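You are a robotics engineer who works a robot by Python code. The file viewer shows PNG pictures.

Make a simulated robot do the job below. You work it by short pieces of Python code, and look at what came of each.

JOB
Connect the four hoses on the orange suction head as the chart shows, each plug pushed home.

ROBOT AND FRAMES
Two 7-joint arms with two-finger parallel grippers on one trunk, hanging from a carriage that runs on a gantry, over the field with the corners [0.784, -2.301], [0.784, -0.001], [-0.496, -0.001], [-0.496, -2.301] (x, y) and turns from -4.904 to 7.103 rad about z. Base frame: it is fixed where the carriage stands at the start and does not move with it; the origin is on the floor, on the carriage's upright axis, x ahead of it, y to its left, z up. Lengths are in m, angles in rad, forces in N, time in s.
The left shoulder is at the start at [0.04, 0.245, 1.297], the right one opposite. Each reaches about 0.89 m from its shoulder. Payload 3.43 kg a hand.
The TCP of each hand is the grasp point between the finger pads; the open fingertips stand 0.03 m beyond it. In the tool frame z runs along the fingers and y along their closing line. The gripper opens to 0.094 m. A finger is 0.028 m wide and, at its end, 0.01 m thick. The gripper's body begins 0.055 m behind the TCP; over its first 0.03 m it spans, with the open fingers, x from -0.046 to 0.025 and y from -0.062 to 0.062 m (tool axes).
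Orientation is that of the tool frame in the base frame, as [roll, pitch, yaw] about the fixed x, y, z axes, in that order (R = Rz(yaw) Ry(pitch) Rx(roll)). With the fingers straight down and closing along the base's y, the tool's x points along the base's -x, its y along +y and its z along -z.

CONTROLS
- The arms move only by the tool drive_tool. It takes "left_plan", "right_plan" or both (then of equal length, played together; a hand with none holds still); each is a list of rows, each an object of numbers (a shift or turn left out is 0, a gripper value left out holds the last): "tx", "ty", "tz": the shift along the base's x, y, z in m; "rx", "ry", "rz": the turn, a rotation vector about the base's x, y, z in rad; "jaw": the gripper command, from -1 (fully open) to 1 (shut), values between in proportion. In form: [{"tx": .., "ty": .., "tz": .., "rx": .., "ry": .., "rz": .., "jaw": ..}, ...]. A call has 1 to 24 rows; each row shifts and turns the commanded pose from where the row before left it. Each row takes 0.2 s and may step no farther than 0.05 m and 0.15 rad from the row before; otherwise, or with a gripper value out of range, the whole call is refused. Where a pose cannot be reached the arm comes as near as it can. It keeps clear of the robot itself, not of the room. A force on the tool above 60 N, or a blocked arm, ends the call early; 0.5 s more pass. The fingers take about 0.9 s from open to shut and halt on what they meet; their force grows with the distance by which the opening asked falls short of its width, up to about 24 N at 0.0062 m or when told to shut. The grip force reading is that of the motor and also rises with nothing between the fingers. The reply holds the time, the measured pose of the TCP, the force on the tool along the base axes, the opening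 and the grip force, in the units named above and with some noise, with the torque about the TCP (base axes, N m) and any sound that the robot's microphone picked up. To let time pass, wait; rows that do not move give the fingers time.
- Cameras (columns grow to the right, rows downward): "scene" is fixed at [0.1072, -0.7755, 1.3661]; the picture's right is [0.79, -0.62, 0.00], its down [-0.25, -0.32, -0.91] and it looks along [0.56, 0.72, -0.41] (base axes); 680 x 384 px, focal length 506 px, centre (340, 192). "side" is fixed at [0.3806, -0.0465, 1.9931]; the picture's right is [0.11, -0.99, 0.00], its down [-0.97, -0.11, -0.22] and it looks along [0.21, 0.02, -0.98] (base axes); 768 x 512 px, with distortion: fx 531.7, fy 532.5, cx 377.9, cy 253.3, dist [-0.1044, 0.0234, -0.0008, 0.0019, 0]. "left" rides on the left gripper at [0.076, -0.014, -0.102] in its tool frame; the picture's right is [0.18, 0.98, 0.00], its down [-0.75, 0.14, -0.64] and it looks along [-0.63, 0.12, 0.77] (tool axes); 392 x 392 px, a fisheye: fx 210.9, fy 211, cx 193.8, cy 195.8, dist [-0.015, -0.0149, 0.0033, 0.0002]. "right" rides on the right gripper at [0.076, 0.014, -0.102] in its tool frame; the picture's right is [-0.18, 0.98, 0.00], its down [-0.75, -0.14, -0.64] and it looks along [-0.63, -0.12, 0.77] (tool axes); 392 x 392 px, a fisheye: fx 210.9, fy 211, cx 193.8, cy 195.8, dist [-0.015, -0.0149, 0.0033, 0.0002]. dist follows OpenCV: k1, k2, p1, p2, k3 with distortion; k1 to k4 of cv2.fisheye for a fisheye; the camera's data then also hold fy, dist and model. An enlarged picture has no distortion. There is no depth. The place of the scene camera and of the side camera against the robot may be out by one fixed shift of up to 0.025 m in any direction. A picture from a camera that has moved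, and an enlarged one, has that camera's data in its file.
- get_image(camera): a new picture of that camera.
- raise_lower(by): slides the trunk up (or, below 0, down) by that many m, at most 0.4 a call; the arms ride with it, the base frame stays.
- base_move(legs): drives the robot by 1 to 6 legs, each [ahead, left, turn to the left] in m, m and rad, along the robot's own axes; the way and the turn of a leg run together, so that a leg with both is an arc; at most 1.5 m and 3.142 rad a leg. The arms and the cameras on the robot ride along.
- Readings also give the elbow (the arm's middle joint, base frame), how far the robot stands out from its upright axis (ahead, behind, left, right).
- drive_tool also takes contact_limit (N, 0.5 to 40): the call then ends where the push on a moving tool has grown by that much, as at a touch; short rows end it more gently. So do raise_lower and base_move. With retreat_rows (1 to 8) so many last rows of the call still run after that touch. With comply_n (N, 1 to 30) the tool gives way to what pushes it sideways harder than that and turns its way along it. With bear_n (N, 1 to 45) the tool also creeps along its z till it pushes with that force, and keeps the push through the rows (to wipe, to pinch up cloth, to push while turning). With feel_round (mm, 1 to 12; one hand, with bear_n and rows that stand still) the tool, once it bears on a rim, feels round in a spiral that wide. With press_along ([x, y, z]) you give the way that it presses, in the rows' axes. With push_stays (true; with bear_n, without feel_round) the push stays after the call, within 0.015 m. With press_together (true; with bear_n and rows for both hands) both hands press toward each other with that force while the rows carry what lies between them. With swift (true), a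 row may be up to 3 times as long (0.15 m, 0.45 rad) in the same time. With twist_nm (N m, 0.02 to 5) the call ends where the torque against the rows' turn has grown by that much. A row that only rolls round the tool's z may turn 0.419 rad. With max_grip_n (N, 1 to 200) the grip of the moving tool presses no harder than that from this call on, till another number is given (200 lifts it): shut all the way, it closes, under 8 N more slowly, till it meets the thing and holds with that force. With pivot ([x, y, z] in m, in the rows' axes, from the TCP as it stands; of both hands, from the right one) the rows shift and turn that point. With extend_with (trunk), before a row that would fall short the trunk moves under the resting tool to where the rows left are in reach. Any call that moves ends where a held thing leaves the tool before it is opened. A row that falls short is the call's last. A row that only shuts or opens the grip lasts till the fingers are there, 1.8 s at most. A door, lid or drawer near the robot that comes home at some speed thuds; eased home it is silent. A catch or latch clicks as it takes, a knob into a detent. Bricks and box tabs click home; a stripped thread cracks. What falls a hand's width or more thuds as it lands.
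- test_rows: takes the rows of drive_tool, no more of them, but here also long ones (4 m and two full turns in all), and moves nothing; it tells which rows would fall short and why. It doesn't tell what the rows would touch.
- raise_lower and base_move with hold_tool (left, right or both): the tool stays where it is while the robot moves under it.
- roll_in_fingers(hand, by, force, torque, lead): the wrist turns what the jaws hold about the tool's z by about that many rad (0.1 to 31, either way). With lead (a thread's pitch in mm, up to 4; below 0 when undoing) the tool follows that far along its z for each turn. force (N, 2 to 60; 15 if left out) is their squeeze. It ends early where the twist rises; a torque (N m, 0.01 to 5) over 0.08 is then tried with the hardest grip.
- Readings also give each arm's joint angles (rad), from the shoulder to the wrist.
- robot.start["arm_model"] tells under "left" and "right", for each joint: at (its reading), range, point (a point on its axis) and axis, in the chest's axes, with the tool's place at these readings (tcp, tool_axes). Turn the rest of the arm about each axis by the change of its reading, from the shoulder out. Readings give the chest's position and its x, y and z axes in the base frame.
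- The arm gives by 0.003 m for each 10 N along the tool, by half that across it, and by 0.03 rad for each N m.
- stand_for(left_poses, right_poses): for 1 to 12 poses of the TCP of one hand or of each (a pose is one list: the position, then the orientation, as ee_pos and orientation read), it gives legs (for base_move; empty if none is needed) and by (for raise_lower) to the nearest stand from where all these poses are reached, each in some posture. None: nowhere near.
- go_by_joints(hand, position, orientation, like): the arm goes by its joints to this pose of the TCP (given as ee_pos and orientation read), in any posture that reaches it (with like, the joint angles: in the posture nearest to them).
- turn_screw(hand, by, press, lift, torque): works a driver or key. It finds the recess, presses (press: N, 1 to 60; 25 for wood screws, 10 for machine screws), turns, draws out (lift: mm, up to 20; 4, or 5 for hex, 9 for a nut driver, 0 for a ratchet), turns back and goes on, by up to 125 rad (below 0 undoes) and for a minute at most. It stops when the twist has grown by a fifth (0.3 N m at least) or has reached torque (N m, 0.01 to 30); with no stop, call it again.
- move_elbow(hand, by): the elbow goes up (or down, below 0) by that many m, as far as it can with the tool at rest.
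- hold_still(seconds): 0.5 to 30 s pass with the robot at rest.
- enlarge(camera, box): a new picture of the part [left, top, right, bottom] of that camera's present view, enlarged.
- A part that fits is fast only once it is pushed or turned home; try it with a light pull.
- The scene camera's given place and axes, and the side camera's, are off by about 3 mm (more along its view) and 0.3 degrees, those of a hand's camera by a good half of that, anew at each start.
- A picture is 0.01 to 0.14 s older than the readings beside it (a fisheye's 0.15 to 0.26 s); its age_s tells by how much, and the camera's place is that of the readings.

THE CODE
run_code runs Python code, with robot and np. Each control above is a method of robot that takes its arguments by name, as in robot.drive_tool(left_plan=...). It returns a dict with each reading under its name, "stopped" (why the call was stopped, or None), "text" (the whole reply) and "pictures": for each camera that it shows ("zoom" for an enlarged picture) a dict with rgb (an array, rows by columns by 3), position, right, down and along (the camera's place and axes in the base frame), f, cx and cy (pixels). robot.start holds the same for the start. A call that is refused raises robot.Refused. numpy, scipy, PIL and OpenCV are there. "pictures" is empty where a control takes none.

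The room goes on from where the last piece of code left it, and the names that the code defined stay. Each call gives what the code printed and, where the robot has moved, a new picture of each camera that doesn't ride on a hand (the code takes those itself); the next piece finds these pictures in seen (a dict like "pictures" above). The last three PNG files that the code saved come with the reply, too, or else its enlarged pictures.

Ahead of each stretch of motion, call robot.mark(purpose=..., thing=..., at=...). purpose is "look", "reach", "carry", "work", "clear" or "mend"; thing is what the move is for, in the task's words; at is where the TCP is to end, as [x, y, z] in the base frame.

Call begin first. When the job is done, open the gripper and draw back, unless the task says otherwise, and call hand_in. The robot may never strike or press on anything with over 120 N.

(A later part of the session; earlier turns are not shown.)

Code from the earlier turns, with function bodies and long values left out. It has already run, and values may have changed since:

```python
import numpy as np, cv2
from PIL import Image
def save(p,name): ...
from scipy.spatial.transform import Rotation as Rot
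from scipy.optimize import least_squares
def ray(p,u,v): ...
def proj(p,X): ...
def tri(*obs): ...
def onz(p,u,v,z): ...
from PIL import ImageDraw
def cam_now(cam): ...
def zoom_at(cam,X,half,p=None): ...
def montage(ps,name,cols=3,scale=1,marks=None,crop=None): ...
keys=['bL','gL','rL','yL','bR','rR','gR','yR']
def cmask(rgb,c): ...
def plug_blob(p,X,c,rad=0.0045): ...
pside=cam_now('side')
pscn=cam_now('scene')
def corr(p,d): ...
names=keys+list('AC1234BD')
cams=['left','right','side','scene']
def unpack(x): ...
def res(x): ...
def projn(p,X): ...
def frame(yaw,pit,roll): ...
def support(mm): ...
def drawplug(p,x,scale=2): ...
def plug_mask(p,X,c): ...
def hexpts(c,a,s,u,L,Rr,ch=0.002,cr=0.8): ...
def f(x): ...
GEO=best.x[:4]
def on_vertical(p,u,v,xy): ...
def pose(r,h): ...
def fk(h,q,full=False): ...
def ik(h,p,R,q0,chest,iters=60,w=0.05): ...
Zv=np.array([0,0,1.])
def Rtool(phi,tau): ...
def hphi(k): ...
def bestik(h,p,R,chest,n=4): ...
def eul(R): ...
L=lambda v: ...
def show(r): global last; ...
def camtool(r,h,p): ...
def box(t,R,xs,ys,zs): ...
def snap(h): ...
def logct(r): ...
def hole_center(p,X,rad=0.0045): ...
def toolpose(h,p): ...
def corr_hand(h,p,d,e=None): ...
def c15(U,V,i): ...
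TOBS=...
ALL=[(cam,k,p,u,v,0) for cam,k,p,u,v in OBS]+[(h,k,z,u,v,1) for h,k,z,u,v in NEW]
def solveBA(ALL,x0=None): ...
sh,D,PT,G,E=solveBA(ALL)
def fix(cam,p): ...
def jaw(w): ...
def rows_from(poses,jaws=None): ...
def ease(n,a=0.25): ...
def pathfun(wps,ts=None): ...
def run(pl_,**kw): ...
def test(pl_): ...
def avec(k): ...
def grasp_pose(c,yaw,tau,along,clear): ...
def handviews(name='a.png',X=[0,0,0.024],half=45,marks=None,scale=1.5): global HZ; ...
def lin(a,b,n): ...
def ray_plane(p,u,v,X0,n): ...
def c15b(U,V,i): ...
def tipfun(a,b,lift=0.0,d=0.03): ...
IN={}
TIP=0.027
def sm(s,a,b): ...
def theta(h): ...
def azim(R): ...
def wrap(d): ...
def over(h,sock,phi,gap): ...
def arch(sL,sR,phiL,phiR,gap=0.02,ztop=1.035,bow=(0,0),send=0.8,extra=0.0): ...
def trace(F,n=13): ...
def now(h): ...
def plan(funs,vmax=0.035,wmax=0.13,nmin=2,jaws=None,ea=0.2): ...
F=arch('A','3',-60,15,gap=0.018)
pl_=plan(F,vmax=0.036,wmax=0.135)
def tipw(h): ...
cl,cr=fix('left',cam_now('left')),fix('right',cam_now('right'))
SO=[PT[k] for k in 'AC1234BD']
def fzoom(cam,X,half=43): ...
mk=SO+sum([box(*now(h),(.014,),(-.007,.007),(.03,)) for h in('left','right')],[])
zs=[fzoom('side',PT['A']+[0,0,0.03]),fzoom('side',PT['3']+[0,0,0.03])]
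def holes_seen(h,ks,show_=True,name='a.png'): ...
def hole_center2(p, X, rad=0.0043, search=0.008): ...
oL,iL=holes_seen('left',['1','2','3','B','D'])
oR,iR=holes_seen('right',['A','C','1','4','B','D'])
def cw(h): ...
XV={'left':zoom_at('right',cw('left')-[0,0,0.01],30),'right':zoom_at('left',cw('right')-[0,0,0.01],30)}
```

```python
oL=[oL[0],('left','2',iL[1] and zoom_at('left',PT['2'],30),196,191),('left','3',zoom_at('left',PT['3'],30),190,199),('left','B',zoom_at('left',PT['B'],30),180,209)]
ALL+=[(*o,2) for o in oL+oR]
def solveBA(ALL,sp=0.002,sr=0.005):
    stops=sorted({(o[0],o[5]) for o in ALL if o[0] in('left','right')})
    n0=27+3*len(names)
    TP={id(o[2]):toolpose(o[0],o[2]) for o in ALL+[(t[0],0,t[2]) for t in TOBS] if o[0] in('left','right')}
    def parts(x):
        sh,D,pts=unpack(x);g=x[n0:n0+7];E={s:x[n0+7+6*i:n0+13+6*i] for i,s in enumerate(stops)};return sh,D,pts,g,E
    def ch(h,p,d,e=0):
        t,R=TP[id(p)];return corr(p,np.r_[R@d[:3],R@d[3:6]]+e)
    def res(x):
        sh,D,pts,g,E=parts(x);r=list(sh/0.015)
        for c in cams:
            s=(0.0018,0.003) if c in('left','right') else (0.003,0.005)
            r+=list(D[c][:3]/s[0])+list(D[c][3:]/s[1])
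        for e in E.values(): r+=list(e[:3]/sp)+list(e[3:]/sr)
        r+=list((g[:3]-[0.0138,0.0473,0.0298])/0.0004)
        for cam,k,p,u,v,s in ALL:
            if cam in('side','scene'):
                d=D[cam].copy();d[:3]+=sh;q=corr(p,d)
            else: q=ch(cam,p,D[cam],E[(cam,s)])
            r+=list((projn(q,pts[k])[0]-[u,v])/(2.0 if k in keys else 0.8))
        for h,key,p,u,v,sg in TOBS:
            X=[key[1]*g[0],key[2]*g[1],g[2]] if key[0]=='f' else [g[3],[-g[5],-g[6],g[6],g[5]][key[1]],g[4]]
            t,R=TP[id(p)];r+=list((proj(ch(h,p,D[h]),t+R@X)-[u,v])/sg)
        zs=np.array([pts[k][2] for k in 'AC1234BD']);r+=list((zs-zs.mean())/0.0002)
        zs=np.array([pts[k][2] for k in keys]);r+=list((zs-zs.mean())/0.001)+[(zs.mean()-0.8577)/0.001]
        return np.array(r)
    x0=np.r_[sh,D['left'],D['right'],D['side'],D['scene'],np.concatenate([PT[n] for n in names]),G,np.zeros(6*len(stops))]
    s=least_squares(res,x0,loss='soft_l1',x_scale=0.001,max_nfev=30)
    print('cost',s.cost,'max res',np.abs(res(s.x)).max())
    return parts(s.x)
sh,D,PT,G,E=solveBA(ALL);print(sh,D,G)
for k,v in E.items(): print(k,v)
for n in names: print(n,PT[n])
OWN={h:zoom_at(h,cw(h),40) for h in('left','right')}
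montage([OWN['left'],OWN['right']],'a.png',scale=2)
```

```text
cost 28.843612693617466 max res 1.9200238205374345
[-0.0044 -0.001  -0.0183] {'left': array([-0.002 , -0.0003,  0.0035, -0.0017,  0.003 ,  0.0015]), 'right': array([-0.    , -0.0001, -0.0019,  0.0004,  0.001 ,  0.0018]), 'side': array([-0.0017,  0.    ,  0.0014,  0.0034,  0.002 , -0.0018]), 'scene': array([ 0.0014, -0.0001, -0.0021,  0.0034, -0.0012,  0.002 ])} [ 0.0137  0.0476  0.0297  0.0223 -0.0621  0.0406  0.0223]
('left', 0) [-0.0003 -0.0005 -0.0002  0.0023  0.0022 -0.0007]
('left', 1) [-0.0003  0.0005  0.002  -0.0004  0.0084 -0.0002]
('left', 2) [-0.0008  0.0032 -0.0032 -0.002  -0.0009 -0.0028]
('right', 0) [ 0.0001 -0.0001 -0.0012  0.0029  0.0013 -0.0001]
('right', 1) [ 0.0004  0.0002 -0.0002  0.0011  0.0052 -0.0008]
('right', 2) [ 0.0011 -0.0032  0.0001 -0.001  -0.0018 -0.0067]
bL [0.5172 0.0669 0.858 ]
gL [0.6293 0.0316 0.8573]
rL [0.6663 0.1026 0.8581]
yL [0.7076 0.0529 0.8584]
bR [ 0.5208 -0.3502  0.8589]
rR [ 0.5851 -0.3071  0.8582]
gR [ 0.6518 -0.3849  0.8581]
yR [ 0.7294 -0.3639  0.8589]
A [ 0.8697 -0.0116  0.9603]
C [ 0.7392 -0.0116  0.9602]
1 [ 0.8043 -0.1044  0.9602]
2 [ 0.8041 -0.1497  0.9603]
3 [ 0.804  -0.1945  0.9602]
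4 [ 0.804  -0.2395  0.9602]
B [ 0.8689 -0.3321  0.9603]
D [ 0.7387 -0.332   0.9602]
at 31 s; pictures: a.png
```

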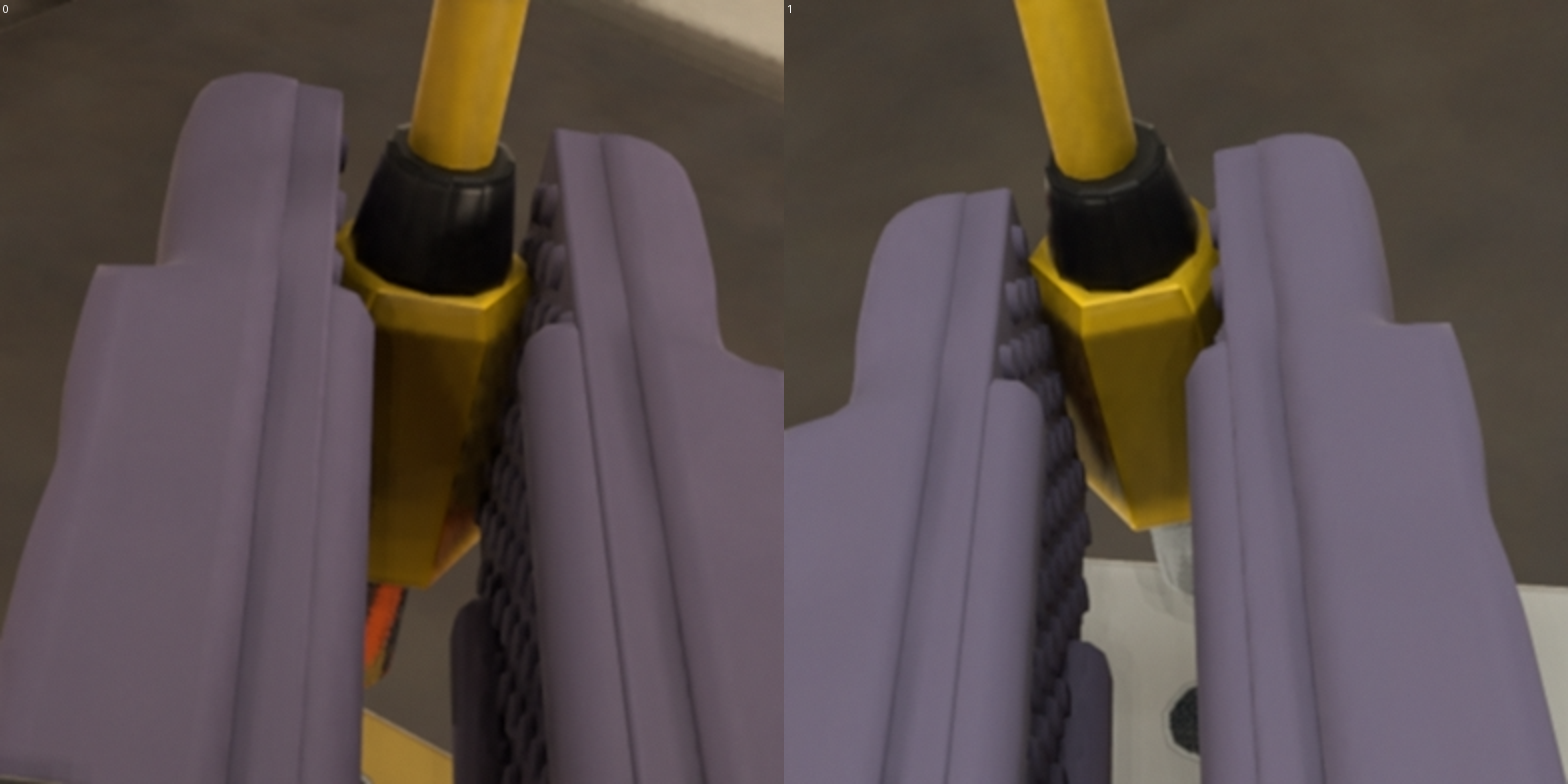

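```python
EC={'left':E[('left',2)],'right':E[('right',2)]}
def fixe(h,p): return corr_hand(h,p,D[h],EC[h])
def truepose(h):
    p=cam_now(h);t,R=toolpose(h,p);c=np.array(p['position'])+R@D[h][:3];dR=Rot.from_rotvec(EC[h][3:]).as_matrix()
    return c+EC[h][:3]+dR@(t-c),dR@R
def plugpt(x,name):
    c=np.array(x[:3]);a=np.array([-np.cos(x[3])*np.cos(x[4]),np.sin(x[4]),np.sin(x[3])*np.cos(x[4])])
    s=np.array([0,1.,0]);s=s-a*(a@s);s/=np.linalg.norm(s);u=np.cross(a,s)   # u ~ -z of the tool
    if name=='tip': return c+TIP*a
    if name=='fer': return c-0.020*a
    if name=='a': return a
    an=np.radians(name[1])+x[5];return c+a*(0.012 if name[0]=='f' else -0.0103)+GEO[1]*(np.cos(an)*u+np.sin(an)*s)
def c2(U,V): return ((U%784+.5)/2-.5,(V%784+.5)/2-.5)
def fitplug(h,obs,x0=None):
    t,R=truepose(h)
    def f(x):
        r=[x[1]/0.0004,x[4]/0.015,x[5]/0.3]
        for p,name,uv,sg in obs: r+=list((projn(p,t+R@plugpt(x,name))[0]-uv)/sg)
        return np.array(r)
    s=least_squares(f,np.r_[IN[h]['c'],np.radians(theta(h)),0,0],x_scale=[.001]*3+[.05]*3);x=s.x
    print(h,'c',x[:3],'tilt,yaw,roll',np.degrees(x[3:]).round(1),'res',f(x).round(1));return x
def wire(p,h,x,scale=2):
    t,R=truepose(h);im=Image.fromarray(p['rgb'].astype(np.uint8)).resize((p['rgb'].shape[1]*scale,p['rgb'].shape[0]*scale),Image.BICUBIC);d=ImageDraw.Draw(im)
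    P=lambda X:tuple((projn(p,t+R@X)[0]+.5)*scale-.5)
    for k in range(6):
        an=30+60*k
        for m,n in((('f',an),('f',an+60)),(('r',an),('r',an+60)),(('f',an),('r',an))): d.line([P(plugpt(x,m)),P(plugpt(x,n))],fill=(255,255,255))
    c=np.array(x[:3]);a=plugpt(x,'a');s=np.array([0,1.,0]);u=np.cross(a,s)
    for l,rr in((TIP,0.0032),(0.012,0.0035),(-0.02,0.0042)):
        d.line([P(c+a*l+rr*(np.cos(g)*u+np.sin(g)*s)) for g in np.linspace(0,6.283,25)],fill=(0,255,255))
    for sy in(-1,1): d.line([P(np.array([sx*0.0137,sy*0.0075,z])) for sx,z in((1,0.015),(1,0.0297),(-1,0.0297),(-1,0.015))],fill=(255,0,255))
    return dict(p,rgb=np.array(im))
xL=fitplug('left',[(fixe('right',XV['left']),'tip',c2(499,550),1.5),(fixe('right',XV['left']),'fer',c2(297,286),2),(fixe('left',OWN['left']),'fer',c2(452,148),2),(fixe('left',OWN['left']),('f',30),c2(431,587),1.5),(fixe('left',OWN['left']),('r',30),c2(484,308),1.5)])
xR=fitplug('right',[(fixe('left',XV['right']),'tip',c2(1053,487),1.5),(fixe('left',XV['right']),'fer',c2(1220,174),2),(fixe('right',OWN['right']),'fer',c2(1097,153),2),(fixe('right',OWN['right']),('f',-30),c2(1137,530),1.5),(fixe('right',OWN['right']),('r',-30),c2(1084,306),1.5)])
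montage([wire(fixe('right',XV['left']),'left',xL),wire(fixe('left',XV['right']),'right',xR),wire(fixe('left',OWN['left']),'left',xL),wire(fixe('right',OWN['right']),'right',xR)],'a.png',cols=2)
for h,x,s in(('left',xL,'A'),('right',xR,'3')):
    t,R=truepose(h);print(h,'tip-socket',t+R@plugpt(x,'tip')-PT[s],'axis',R@plugpt(x,'a'))
```

```text
left c [-0.006  -0.      0.0237] tilt,yaw,roll [-3.6  0.3 -0.3] res [-0.   0.4 -0.  -1.   2.   1.3 -2.9 -0.2 -2.7 -1.  -2.1  1.   4.2]
right c [-0.0036 -0.0002  0.0331] tilt,yaw,roll [9.2 0.  5.6] res [-0.5  0.   0.3  0.7  0.4 -1.3 -1.1  0.7 -3.2  0.4 -1.3 -0.7  4. ]
left tip-socket [0.0008 0.0007 0.0157] axis [-0.0374  0.0561 -0.9977]
right tip-socket [ 0.0043 -0.0008  0.0164] axis [-0.0429 -0.0137 -0.999 ]
at 31 s; pictures: a.png
```

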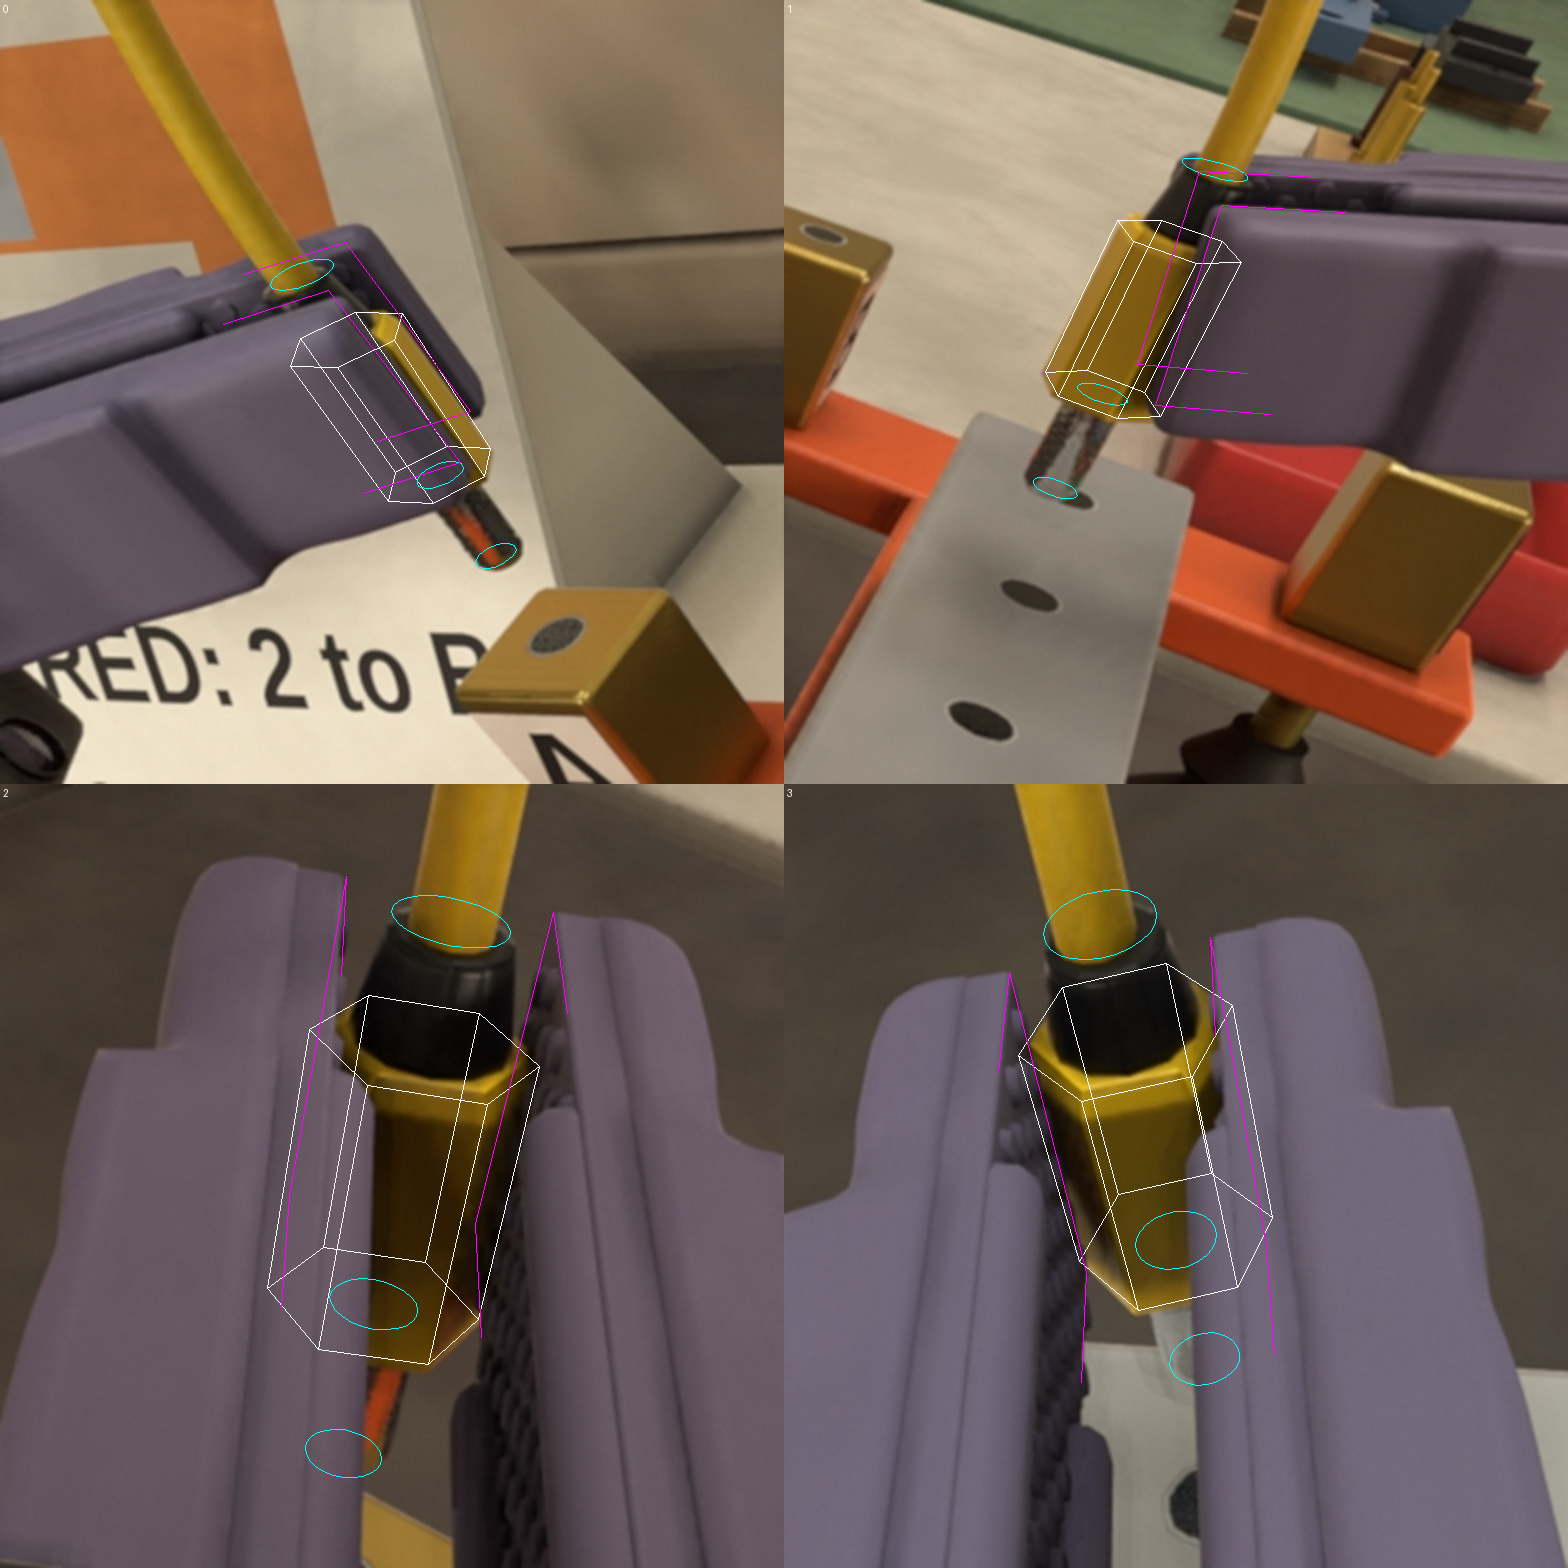

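```python
XP={'left':xL,'right':xR}
def align_rows(h,sock,gap,n=3,k=0.8):
    t,R=truepose(h);x=XP[h];tip=t+R@plugpt(x,'tip');a=R@plugpt(x,'a')
    w=np.cross(a,-Zv)*k;R2=Rot.from_rotvec(w).as_matrix()@R
    t2=PT[sock]+Zv*gap-R2@plugpt(x,'tip')
    f=pathfun([(t,R),(t2,R2)]);return rows_from([f(s) for s in ease(n,0.4)]),t2
rl,tl=align_rows('left','A',0.003);rr_,tr=align_rows('right','3',0.003)
robot.mark(purpose='carry',thing='yellow plugs over sockets A and 3',at=L(tr))
r=run({'left':rl,'right':rr_})
def pnp(h,ks,verbose=True):
    p=cam_now(h);obs=[];ims=[]
    for k in ks:
        if (PT[k]-p['position'])@p['along']<0.02: continue
        z=zoom_at(h,PT[k],30,p);c=hole_center2(fixe(h,z),PT[k],search=0.005)
        if c is not None: obs.append((k,z,c))
    t,R=toolpose(h,p);d0=np.r_[R@D[h][:3],R@D[h][3:]];e0=EC[h].copy()
    def f(e):
        r=list((e-e0)[:3]/0.002)+list(e[3:]/0.004)
        for k,z,c in obs: r+=list((projn(corr(z,d0+e),PT[k])[0]-c)/1.2)
        return np.array(r)
    s=least_squares(f,e0,x_scale=0.001,loss='soft_l1');EC[h]=s.x
    if verbose: print(h,[o[0] for o in obs],'corr',s.x,'res',f(s.x)[6:].round(1))
    return obs
def report(socks):
    for h,s in socks.items():
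        t,R=truepose(h);print(h,'tip-socket',t+R@plugpt(XP[h],'tip')-PT[s],'axis',R@plugpt(XP[h],'a'))
def views(socks,name='a.png',wire_=True):
    global XV,OWN
    oth={'left':'right','right':'left'};XV={};OWN={}
    for h in socks:
        t,R=truepose(h);XV[h]=zoom_at(oth[h],t+R@XP[h][:3]-[0,0,0.008],30);OWN[h]=zoom_at(h,t+R@(XP[h][:3]+[-0.008,0,0]),44)
    ims=[wire(fixe(oth[h],XV[h]),h,XP[h]) for h in socks]+[wire(fixe(h,OWN[h]),h,XP[h]) for h in socks]
    montage(ims,name,cols=2)
pnp('left','1234BD');pnp('right','AC124BD');report({'left':'A','right':'3'});views({'left':'A','right':'3'})
```

```text
t 31.6 stopped None
left [0.8586 0.0079 0.9979] phi -60.0 tau 92.8 yz -0.004 w 0.0138 g 24.2 F [0.4, -0.1, -0.7] T [0.02, -0.02, 0.02] q [ 1.03  0.74 -1.68  1.14  0.54  0.67 -1.74]
right [ 0.7751 -0.2021  0.9994] phi 15.4 tau 80.3 yz -0.000 w 0.0136 g 23.5 F [-0.7, -0.3, 0.1] T [0.01, 0.03, 0.01] q [ 0.99  0.54 -1.82  1.79  0.91 -0.83 -2.29]
["left joints allow a turn about the tool's z of: [1.745, -6.283]", "right joints allow a turn about the tool's z of: [5.934, -1.396]"]
left ['1', '2', '3'] corr [-0.0011  0.0034 -0.0037  0.0006  0.0001 -0.0011] res [-0.1 -0.  -0.1  0.   0.2  0.1]
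right ['C', '1', '4', 'B', 'D'] corr [ 0.     -0.003  -0.0007 -0.0027  0.     -0.0034] res [ 0.2  0.3  0.3 -0.4 -0.3  0.  -0.2 -0.2  0.3  0.5]
left tip-socket [0.0009 0.0019 0.0031] axis [-0.0072  0.0096 -0.9999]
right tip-socket [0.0007 0.0002 0.0014] axis [-0.0119 -0.0055 -0.9999]
at 32 s; pictures: scene, side, a.png
```

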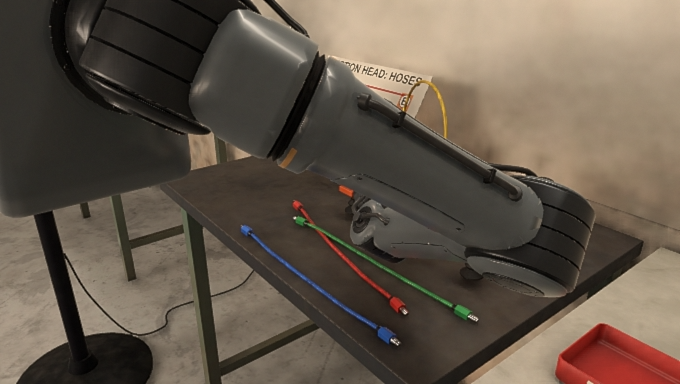

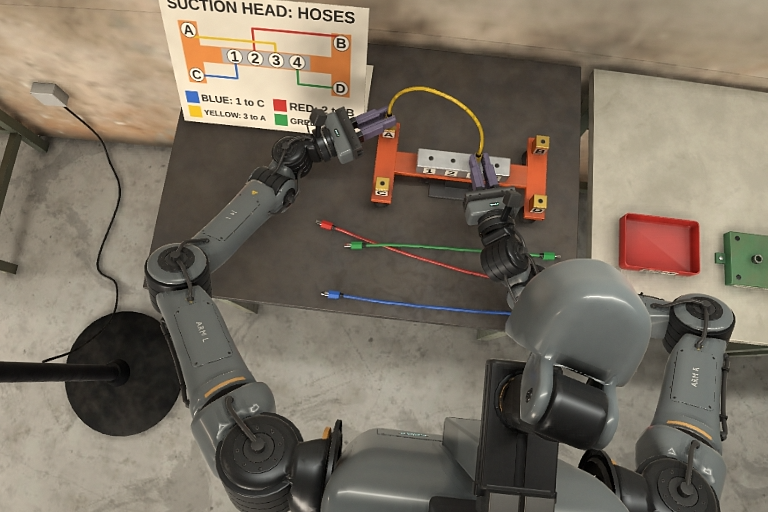

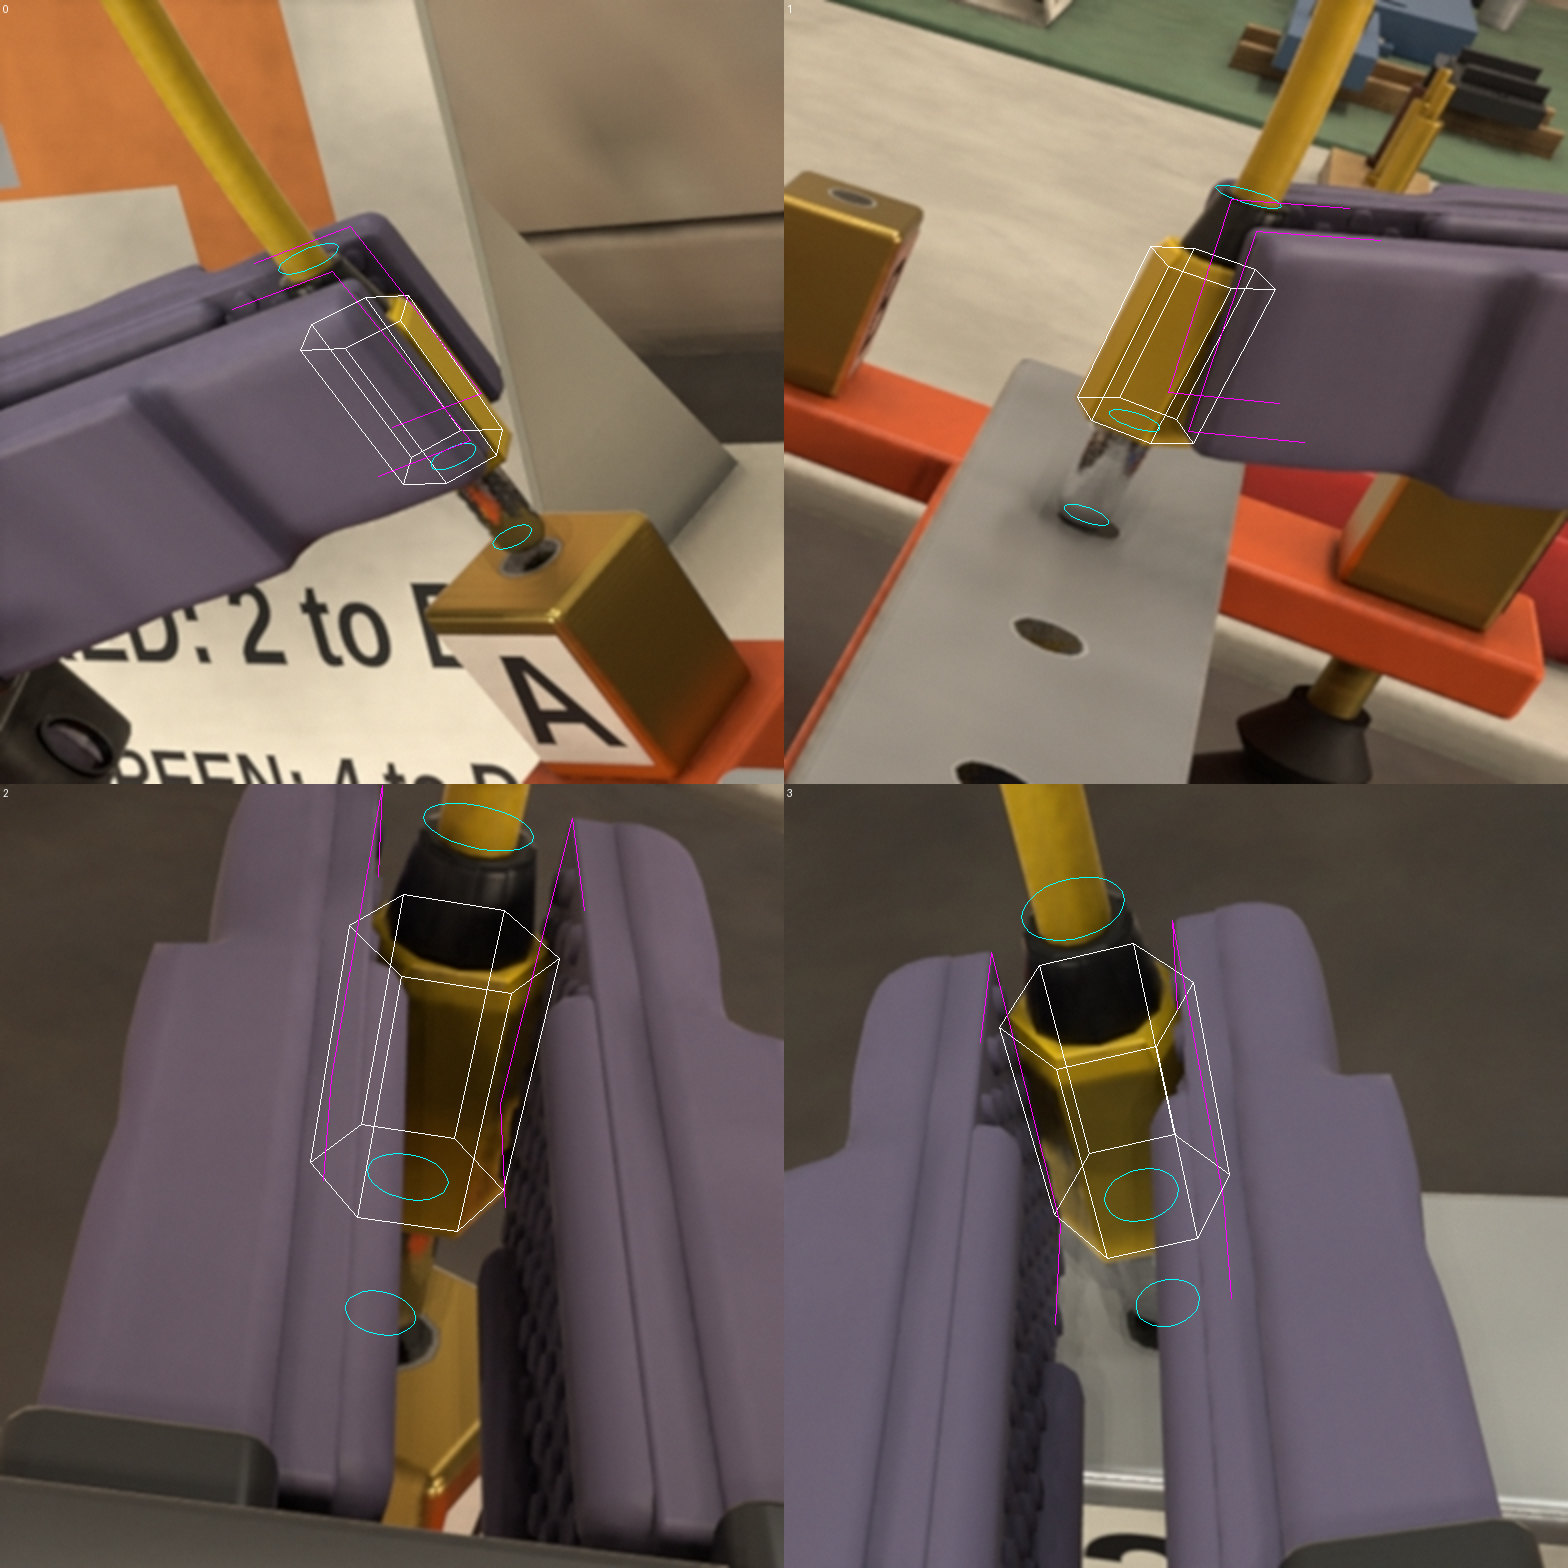

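```python
t,R=truepose('right')
robot.mark(purpose='work',thing='yellow plug into socket 3',at=L(t-[0,0,0.0165]))
rr_=[{'tx':-0.0005,'tz':-0.0005}]+[{'tz':-0.0025}]*7
rl=[{'tx':-0.0015,'ty':-0.0017}]+[{}]*7
r=run({'left':rl,'right':rr_},contact_limit=5)
pnp('left','1234BD');pnp('right','AC124BD');report({'left':'A','right':'3'});views({'left':'A','right':'3'})
```

```text
t 33.2 stopped stopped in row 6 (right hand): the force on the tool changed by as much as was asked; the commanded pose now lies on the row's line, as far along as the tool got
left [0.8575 0.007  0.9959] phi -60.0 tau 92.9 yz -0.004 w 0.0138 g 23.4 F [-0.7, 1.0, 0.3] T [0.02, 0.02, 0.04] q [ 1.03  0.74 -1.69  1.15  0.54  0.66 -1.75]
right [ 0.7733 -0.2022  0.9913] phi 15.3 tau 80.4 yz -0.002 w 0.0136 g 23.8 F [0.7, 0.3, -3.2] T [-0.03, 0.09, -0.03] q [ 0.98  0.53 -1.82  1.78  0.92 -0.81 -2.29]
["left joints allow a turn about the tool's z of: [1.745, -6.283]", "right joints allow a turn about the tool's z of: [5.934, -1.222]", "stopped in row 6 (right hand): the force on the tool changed by as much as was asked; the commanded pose now lies on the row's line, as far along as the tool got"]
left ['1', '2', '3'] corr [-0.0009  0.0031 -0.0028 -0.0017 -0.     -0.0016] res [-0.4 -0.2  0.2  0.2  0.2 -0.1]
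right ['C', '1', '2', '4', 'B', 'D'] corr [-0.0002 -0.0025 -0.0016 -0.0017 -0.0007 -0.0048] res [ 0.1  0.4 -0.3 -0.4  1.9  0.1 -1.1 -0.1 -0.1 -0.2  0.2  0.7]
left tip-socket [-0.0004 -0.0006  0.0033] axis [-0.0075  0.0085 -0.9999]
right tip-socket [-0.0009 -0.0004 -0.0064] axis [-0.0085 -0.0029 -1.    ]
at 33 s; pictures: scene, side, a.png
```

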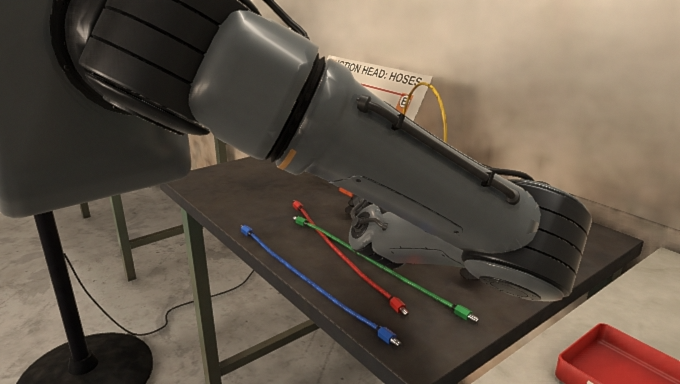

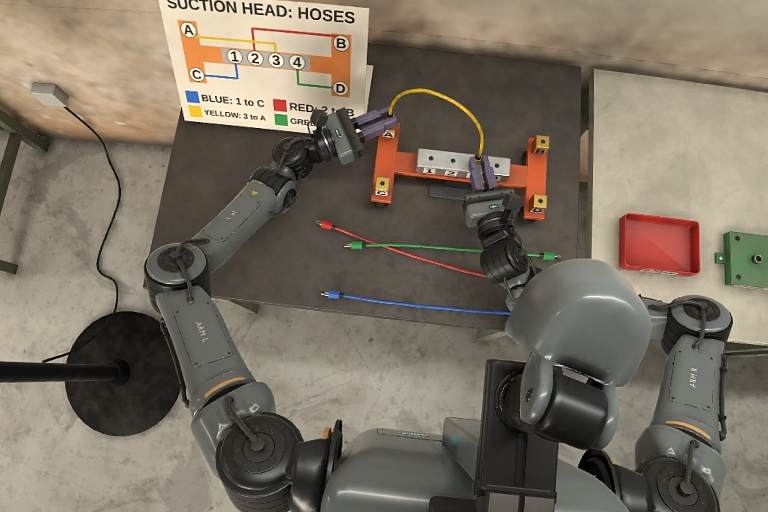

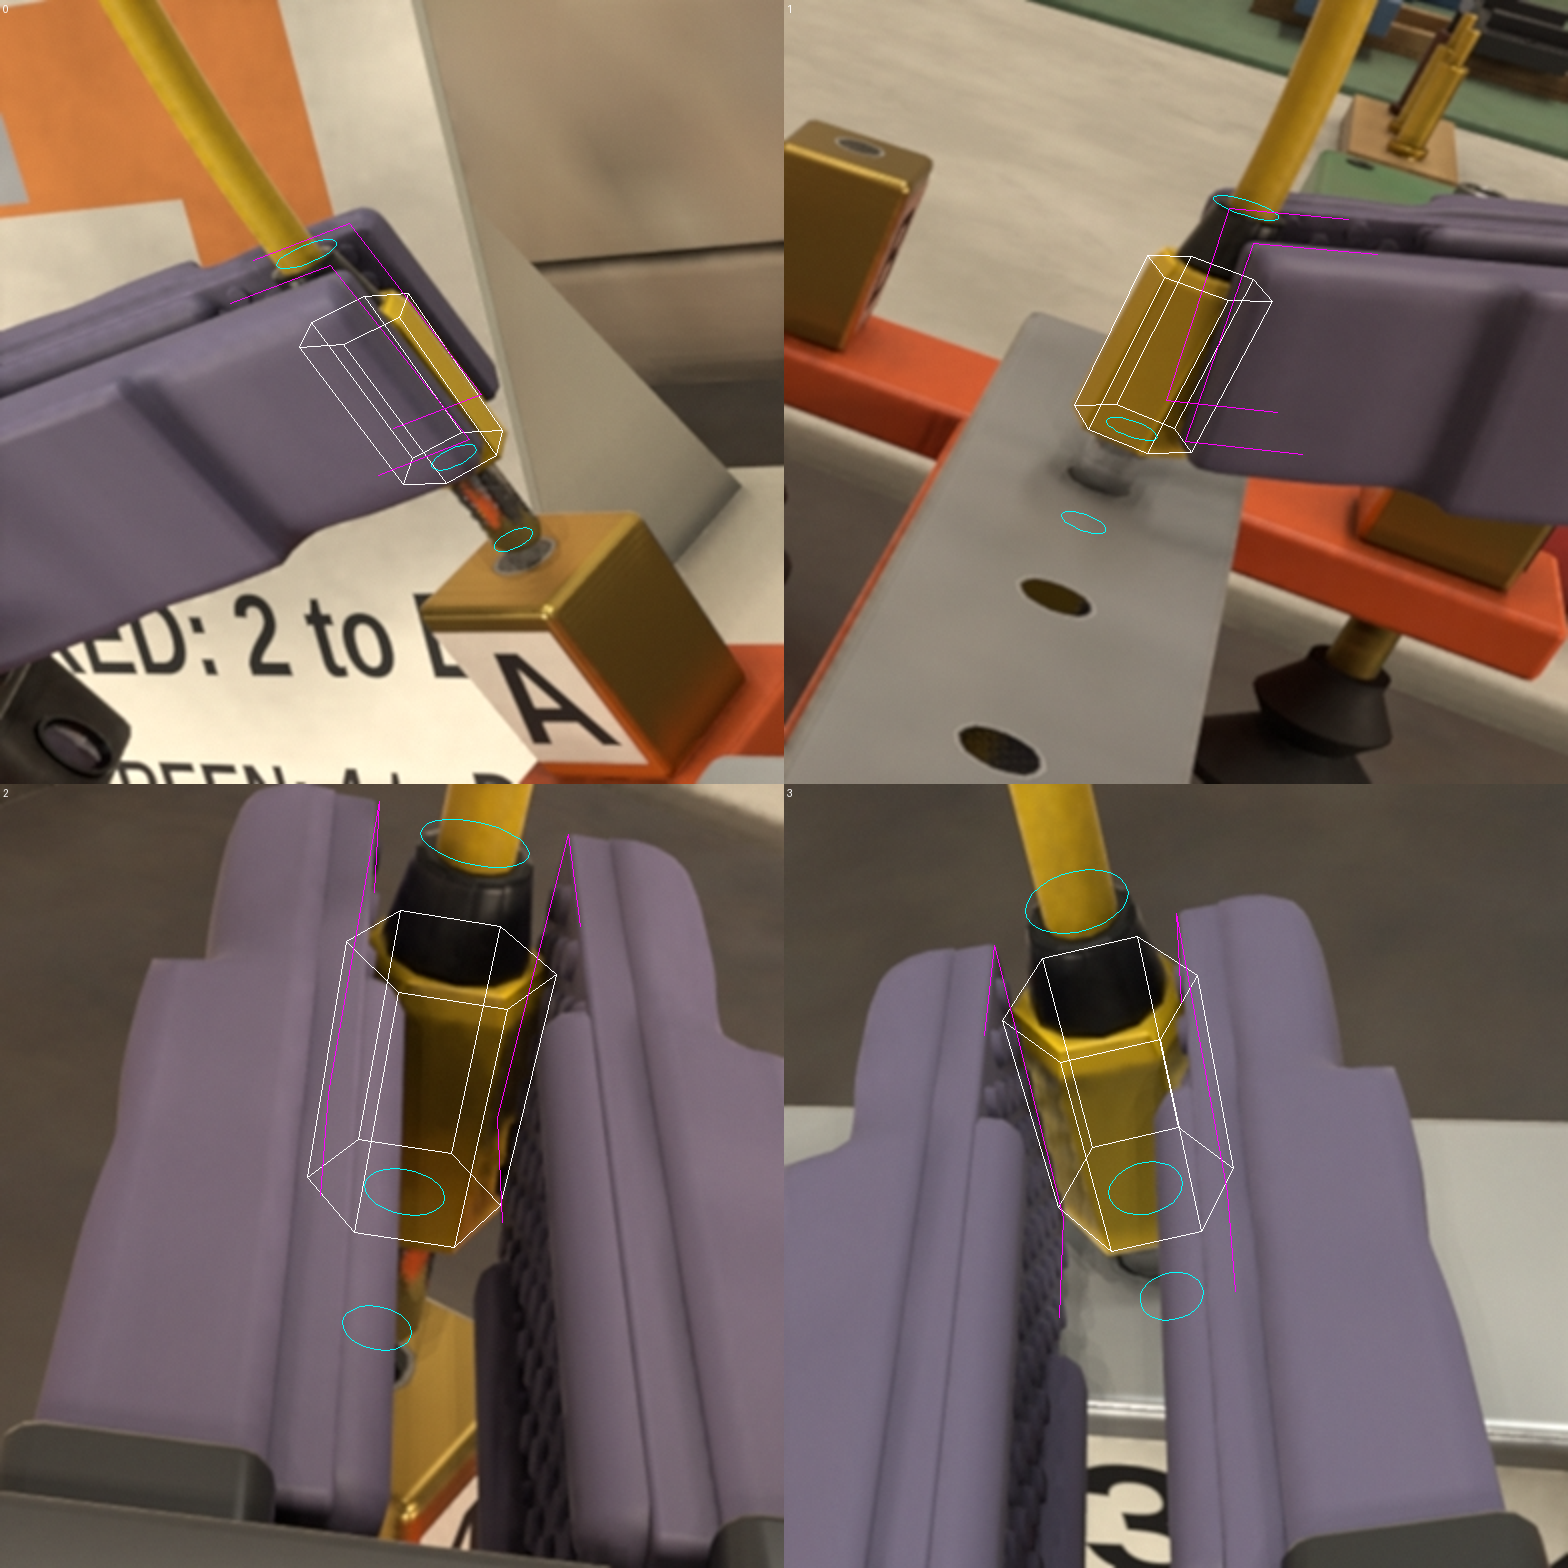

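```python
r=run({'right':[{'tz':-0.002}]*7},contact_limit=25)
pnp('right','AC14BD');report({'left':'A','right':'3'});views({'right':'3'})
```

```text
t 35.0 stopped None
left [0.8574 0.0065 0.9955] phi -60.0 tau 92.9 yz -0.004 w 0.0138 g 23.7 F [0.6, 0.6, -1.3] T [0.02, -0.01, -0.02] q [ 1.03  0.74 -1.69  1.15  0.54  0.66 -1.75]
right [ 0.7734 -0.2029  0.9876] phi 15.4 tau 81.0 yz -0.007 w 0.0136 g 24.3 F [-7.2, -2.9, 14.7] T [0.05, -0.16, 0.0] q [ 0.96  0.52 -1.83  1.76  0.95 -0.79 -2.3 ]
["right joints allow a turn about the tool's z of: [5.934, -1.222]"]
right ['1', '4', 'B', 'D'] corr [-0.0008 -0.003   0.     -0.0014  0.001  -0.0061] res [ 0.5 -0.2 -0.4 -0.1 -0.4 -0.   0.4  0.4]
left tip-socket [-0.0005 -0.0012  0.0029] axis [-0.0074  0.0081 -0.9999]
right tip-socket [-0.0008 -0.0003 -0.0104] axis [ 0.0022  0.0054 -1.    ]
at 35 s; pictures: scene, side, a.png
```

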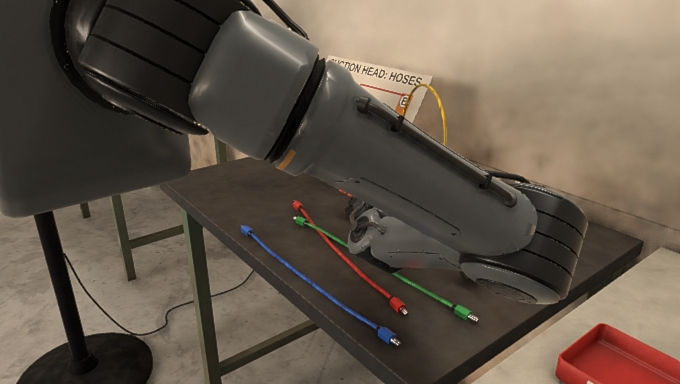

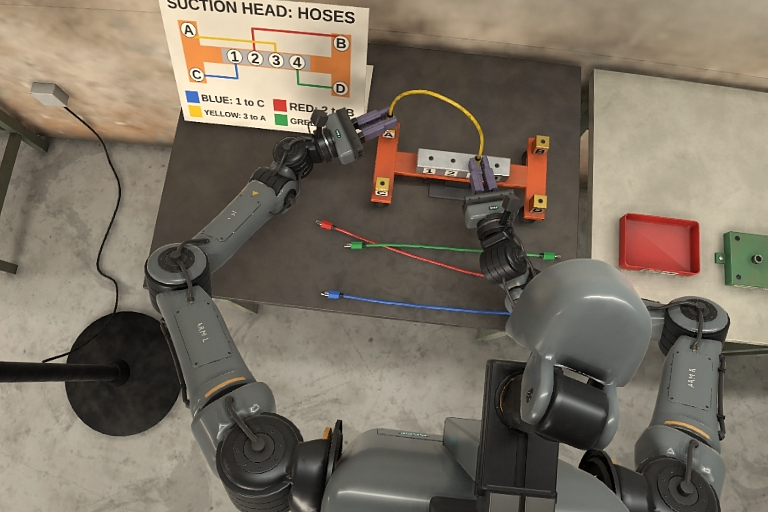

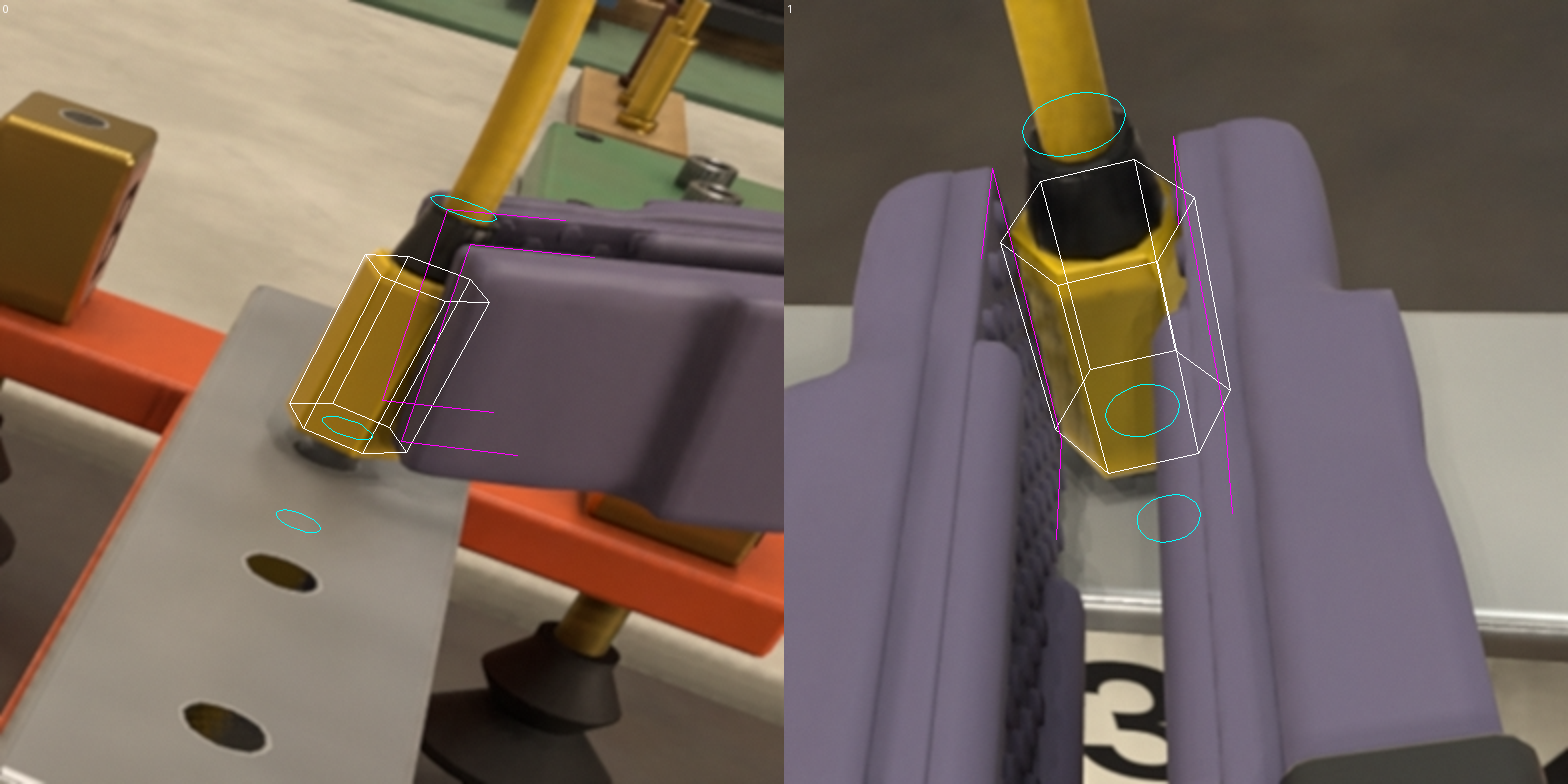

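```python
r=run({'right':[{'tx':-0.0015,'ty':-0.0006,'tz':-0.001}]*2+[{'tx':-0.0005,'ty':-0.0002,'tz':-0.002}]*3},contact_limit=15)
pnp('right','AC14BD');report({'left':'A','right':'3'});views({'right':'3'})
```

```text
t 36.2 stopped None
left [0.8587 0.0063 0.9975] phi -60.1 tau 92.9 yz -0.005 w 0.0138 g 24.0 F [-0.4, -0.1, 0.5] T [0.01, 0.03, 0.04] q [ 1.03  0.74 -1.69  1.15  0.54  0.66 -1.75]
right [ 0.7736 -0.2027  0.9835] phi 15.3 tau 81.8 yz -0.007 w 0.0136 g 23.7 F [-2.9, -1.8, 19.4] T [0.06, -0.36, -0.04] q [ 0.95  0.52 -1.84  1.74  0.98 -0.77 -2.31]
["right joints allow a turn about the tool's z of: [6.109, -1.222]", 'heard: snap']
right ['1', '4', 'B', 'D'] corr [ 0.0001 -0.0031 -0.0016 -0.002   0.002  -0.0045] res [ 0.6 -0.3 -0.5  0.1 -0.3 -0.   0.4  0.1]
left tip-socket [ 0.0002 -0.0011  0.0039] axis [-0.0064  0.0085 -0.9999]
right tip-socket [-0.0007 -0.0002 -0.0141] axis [ 0.0126  0.0076 -0.9999]
at 36 s; pictures: scene, side, a.png
```

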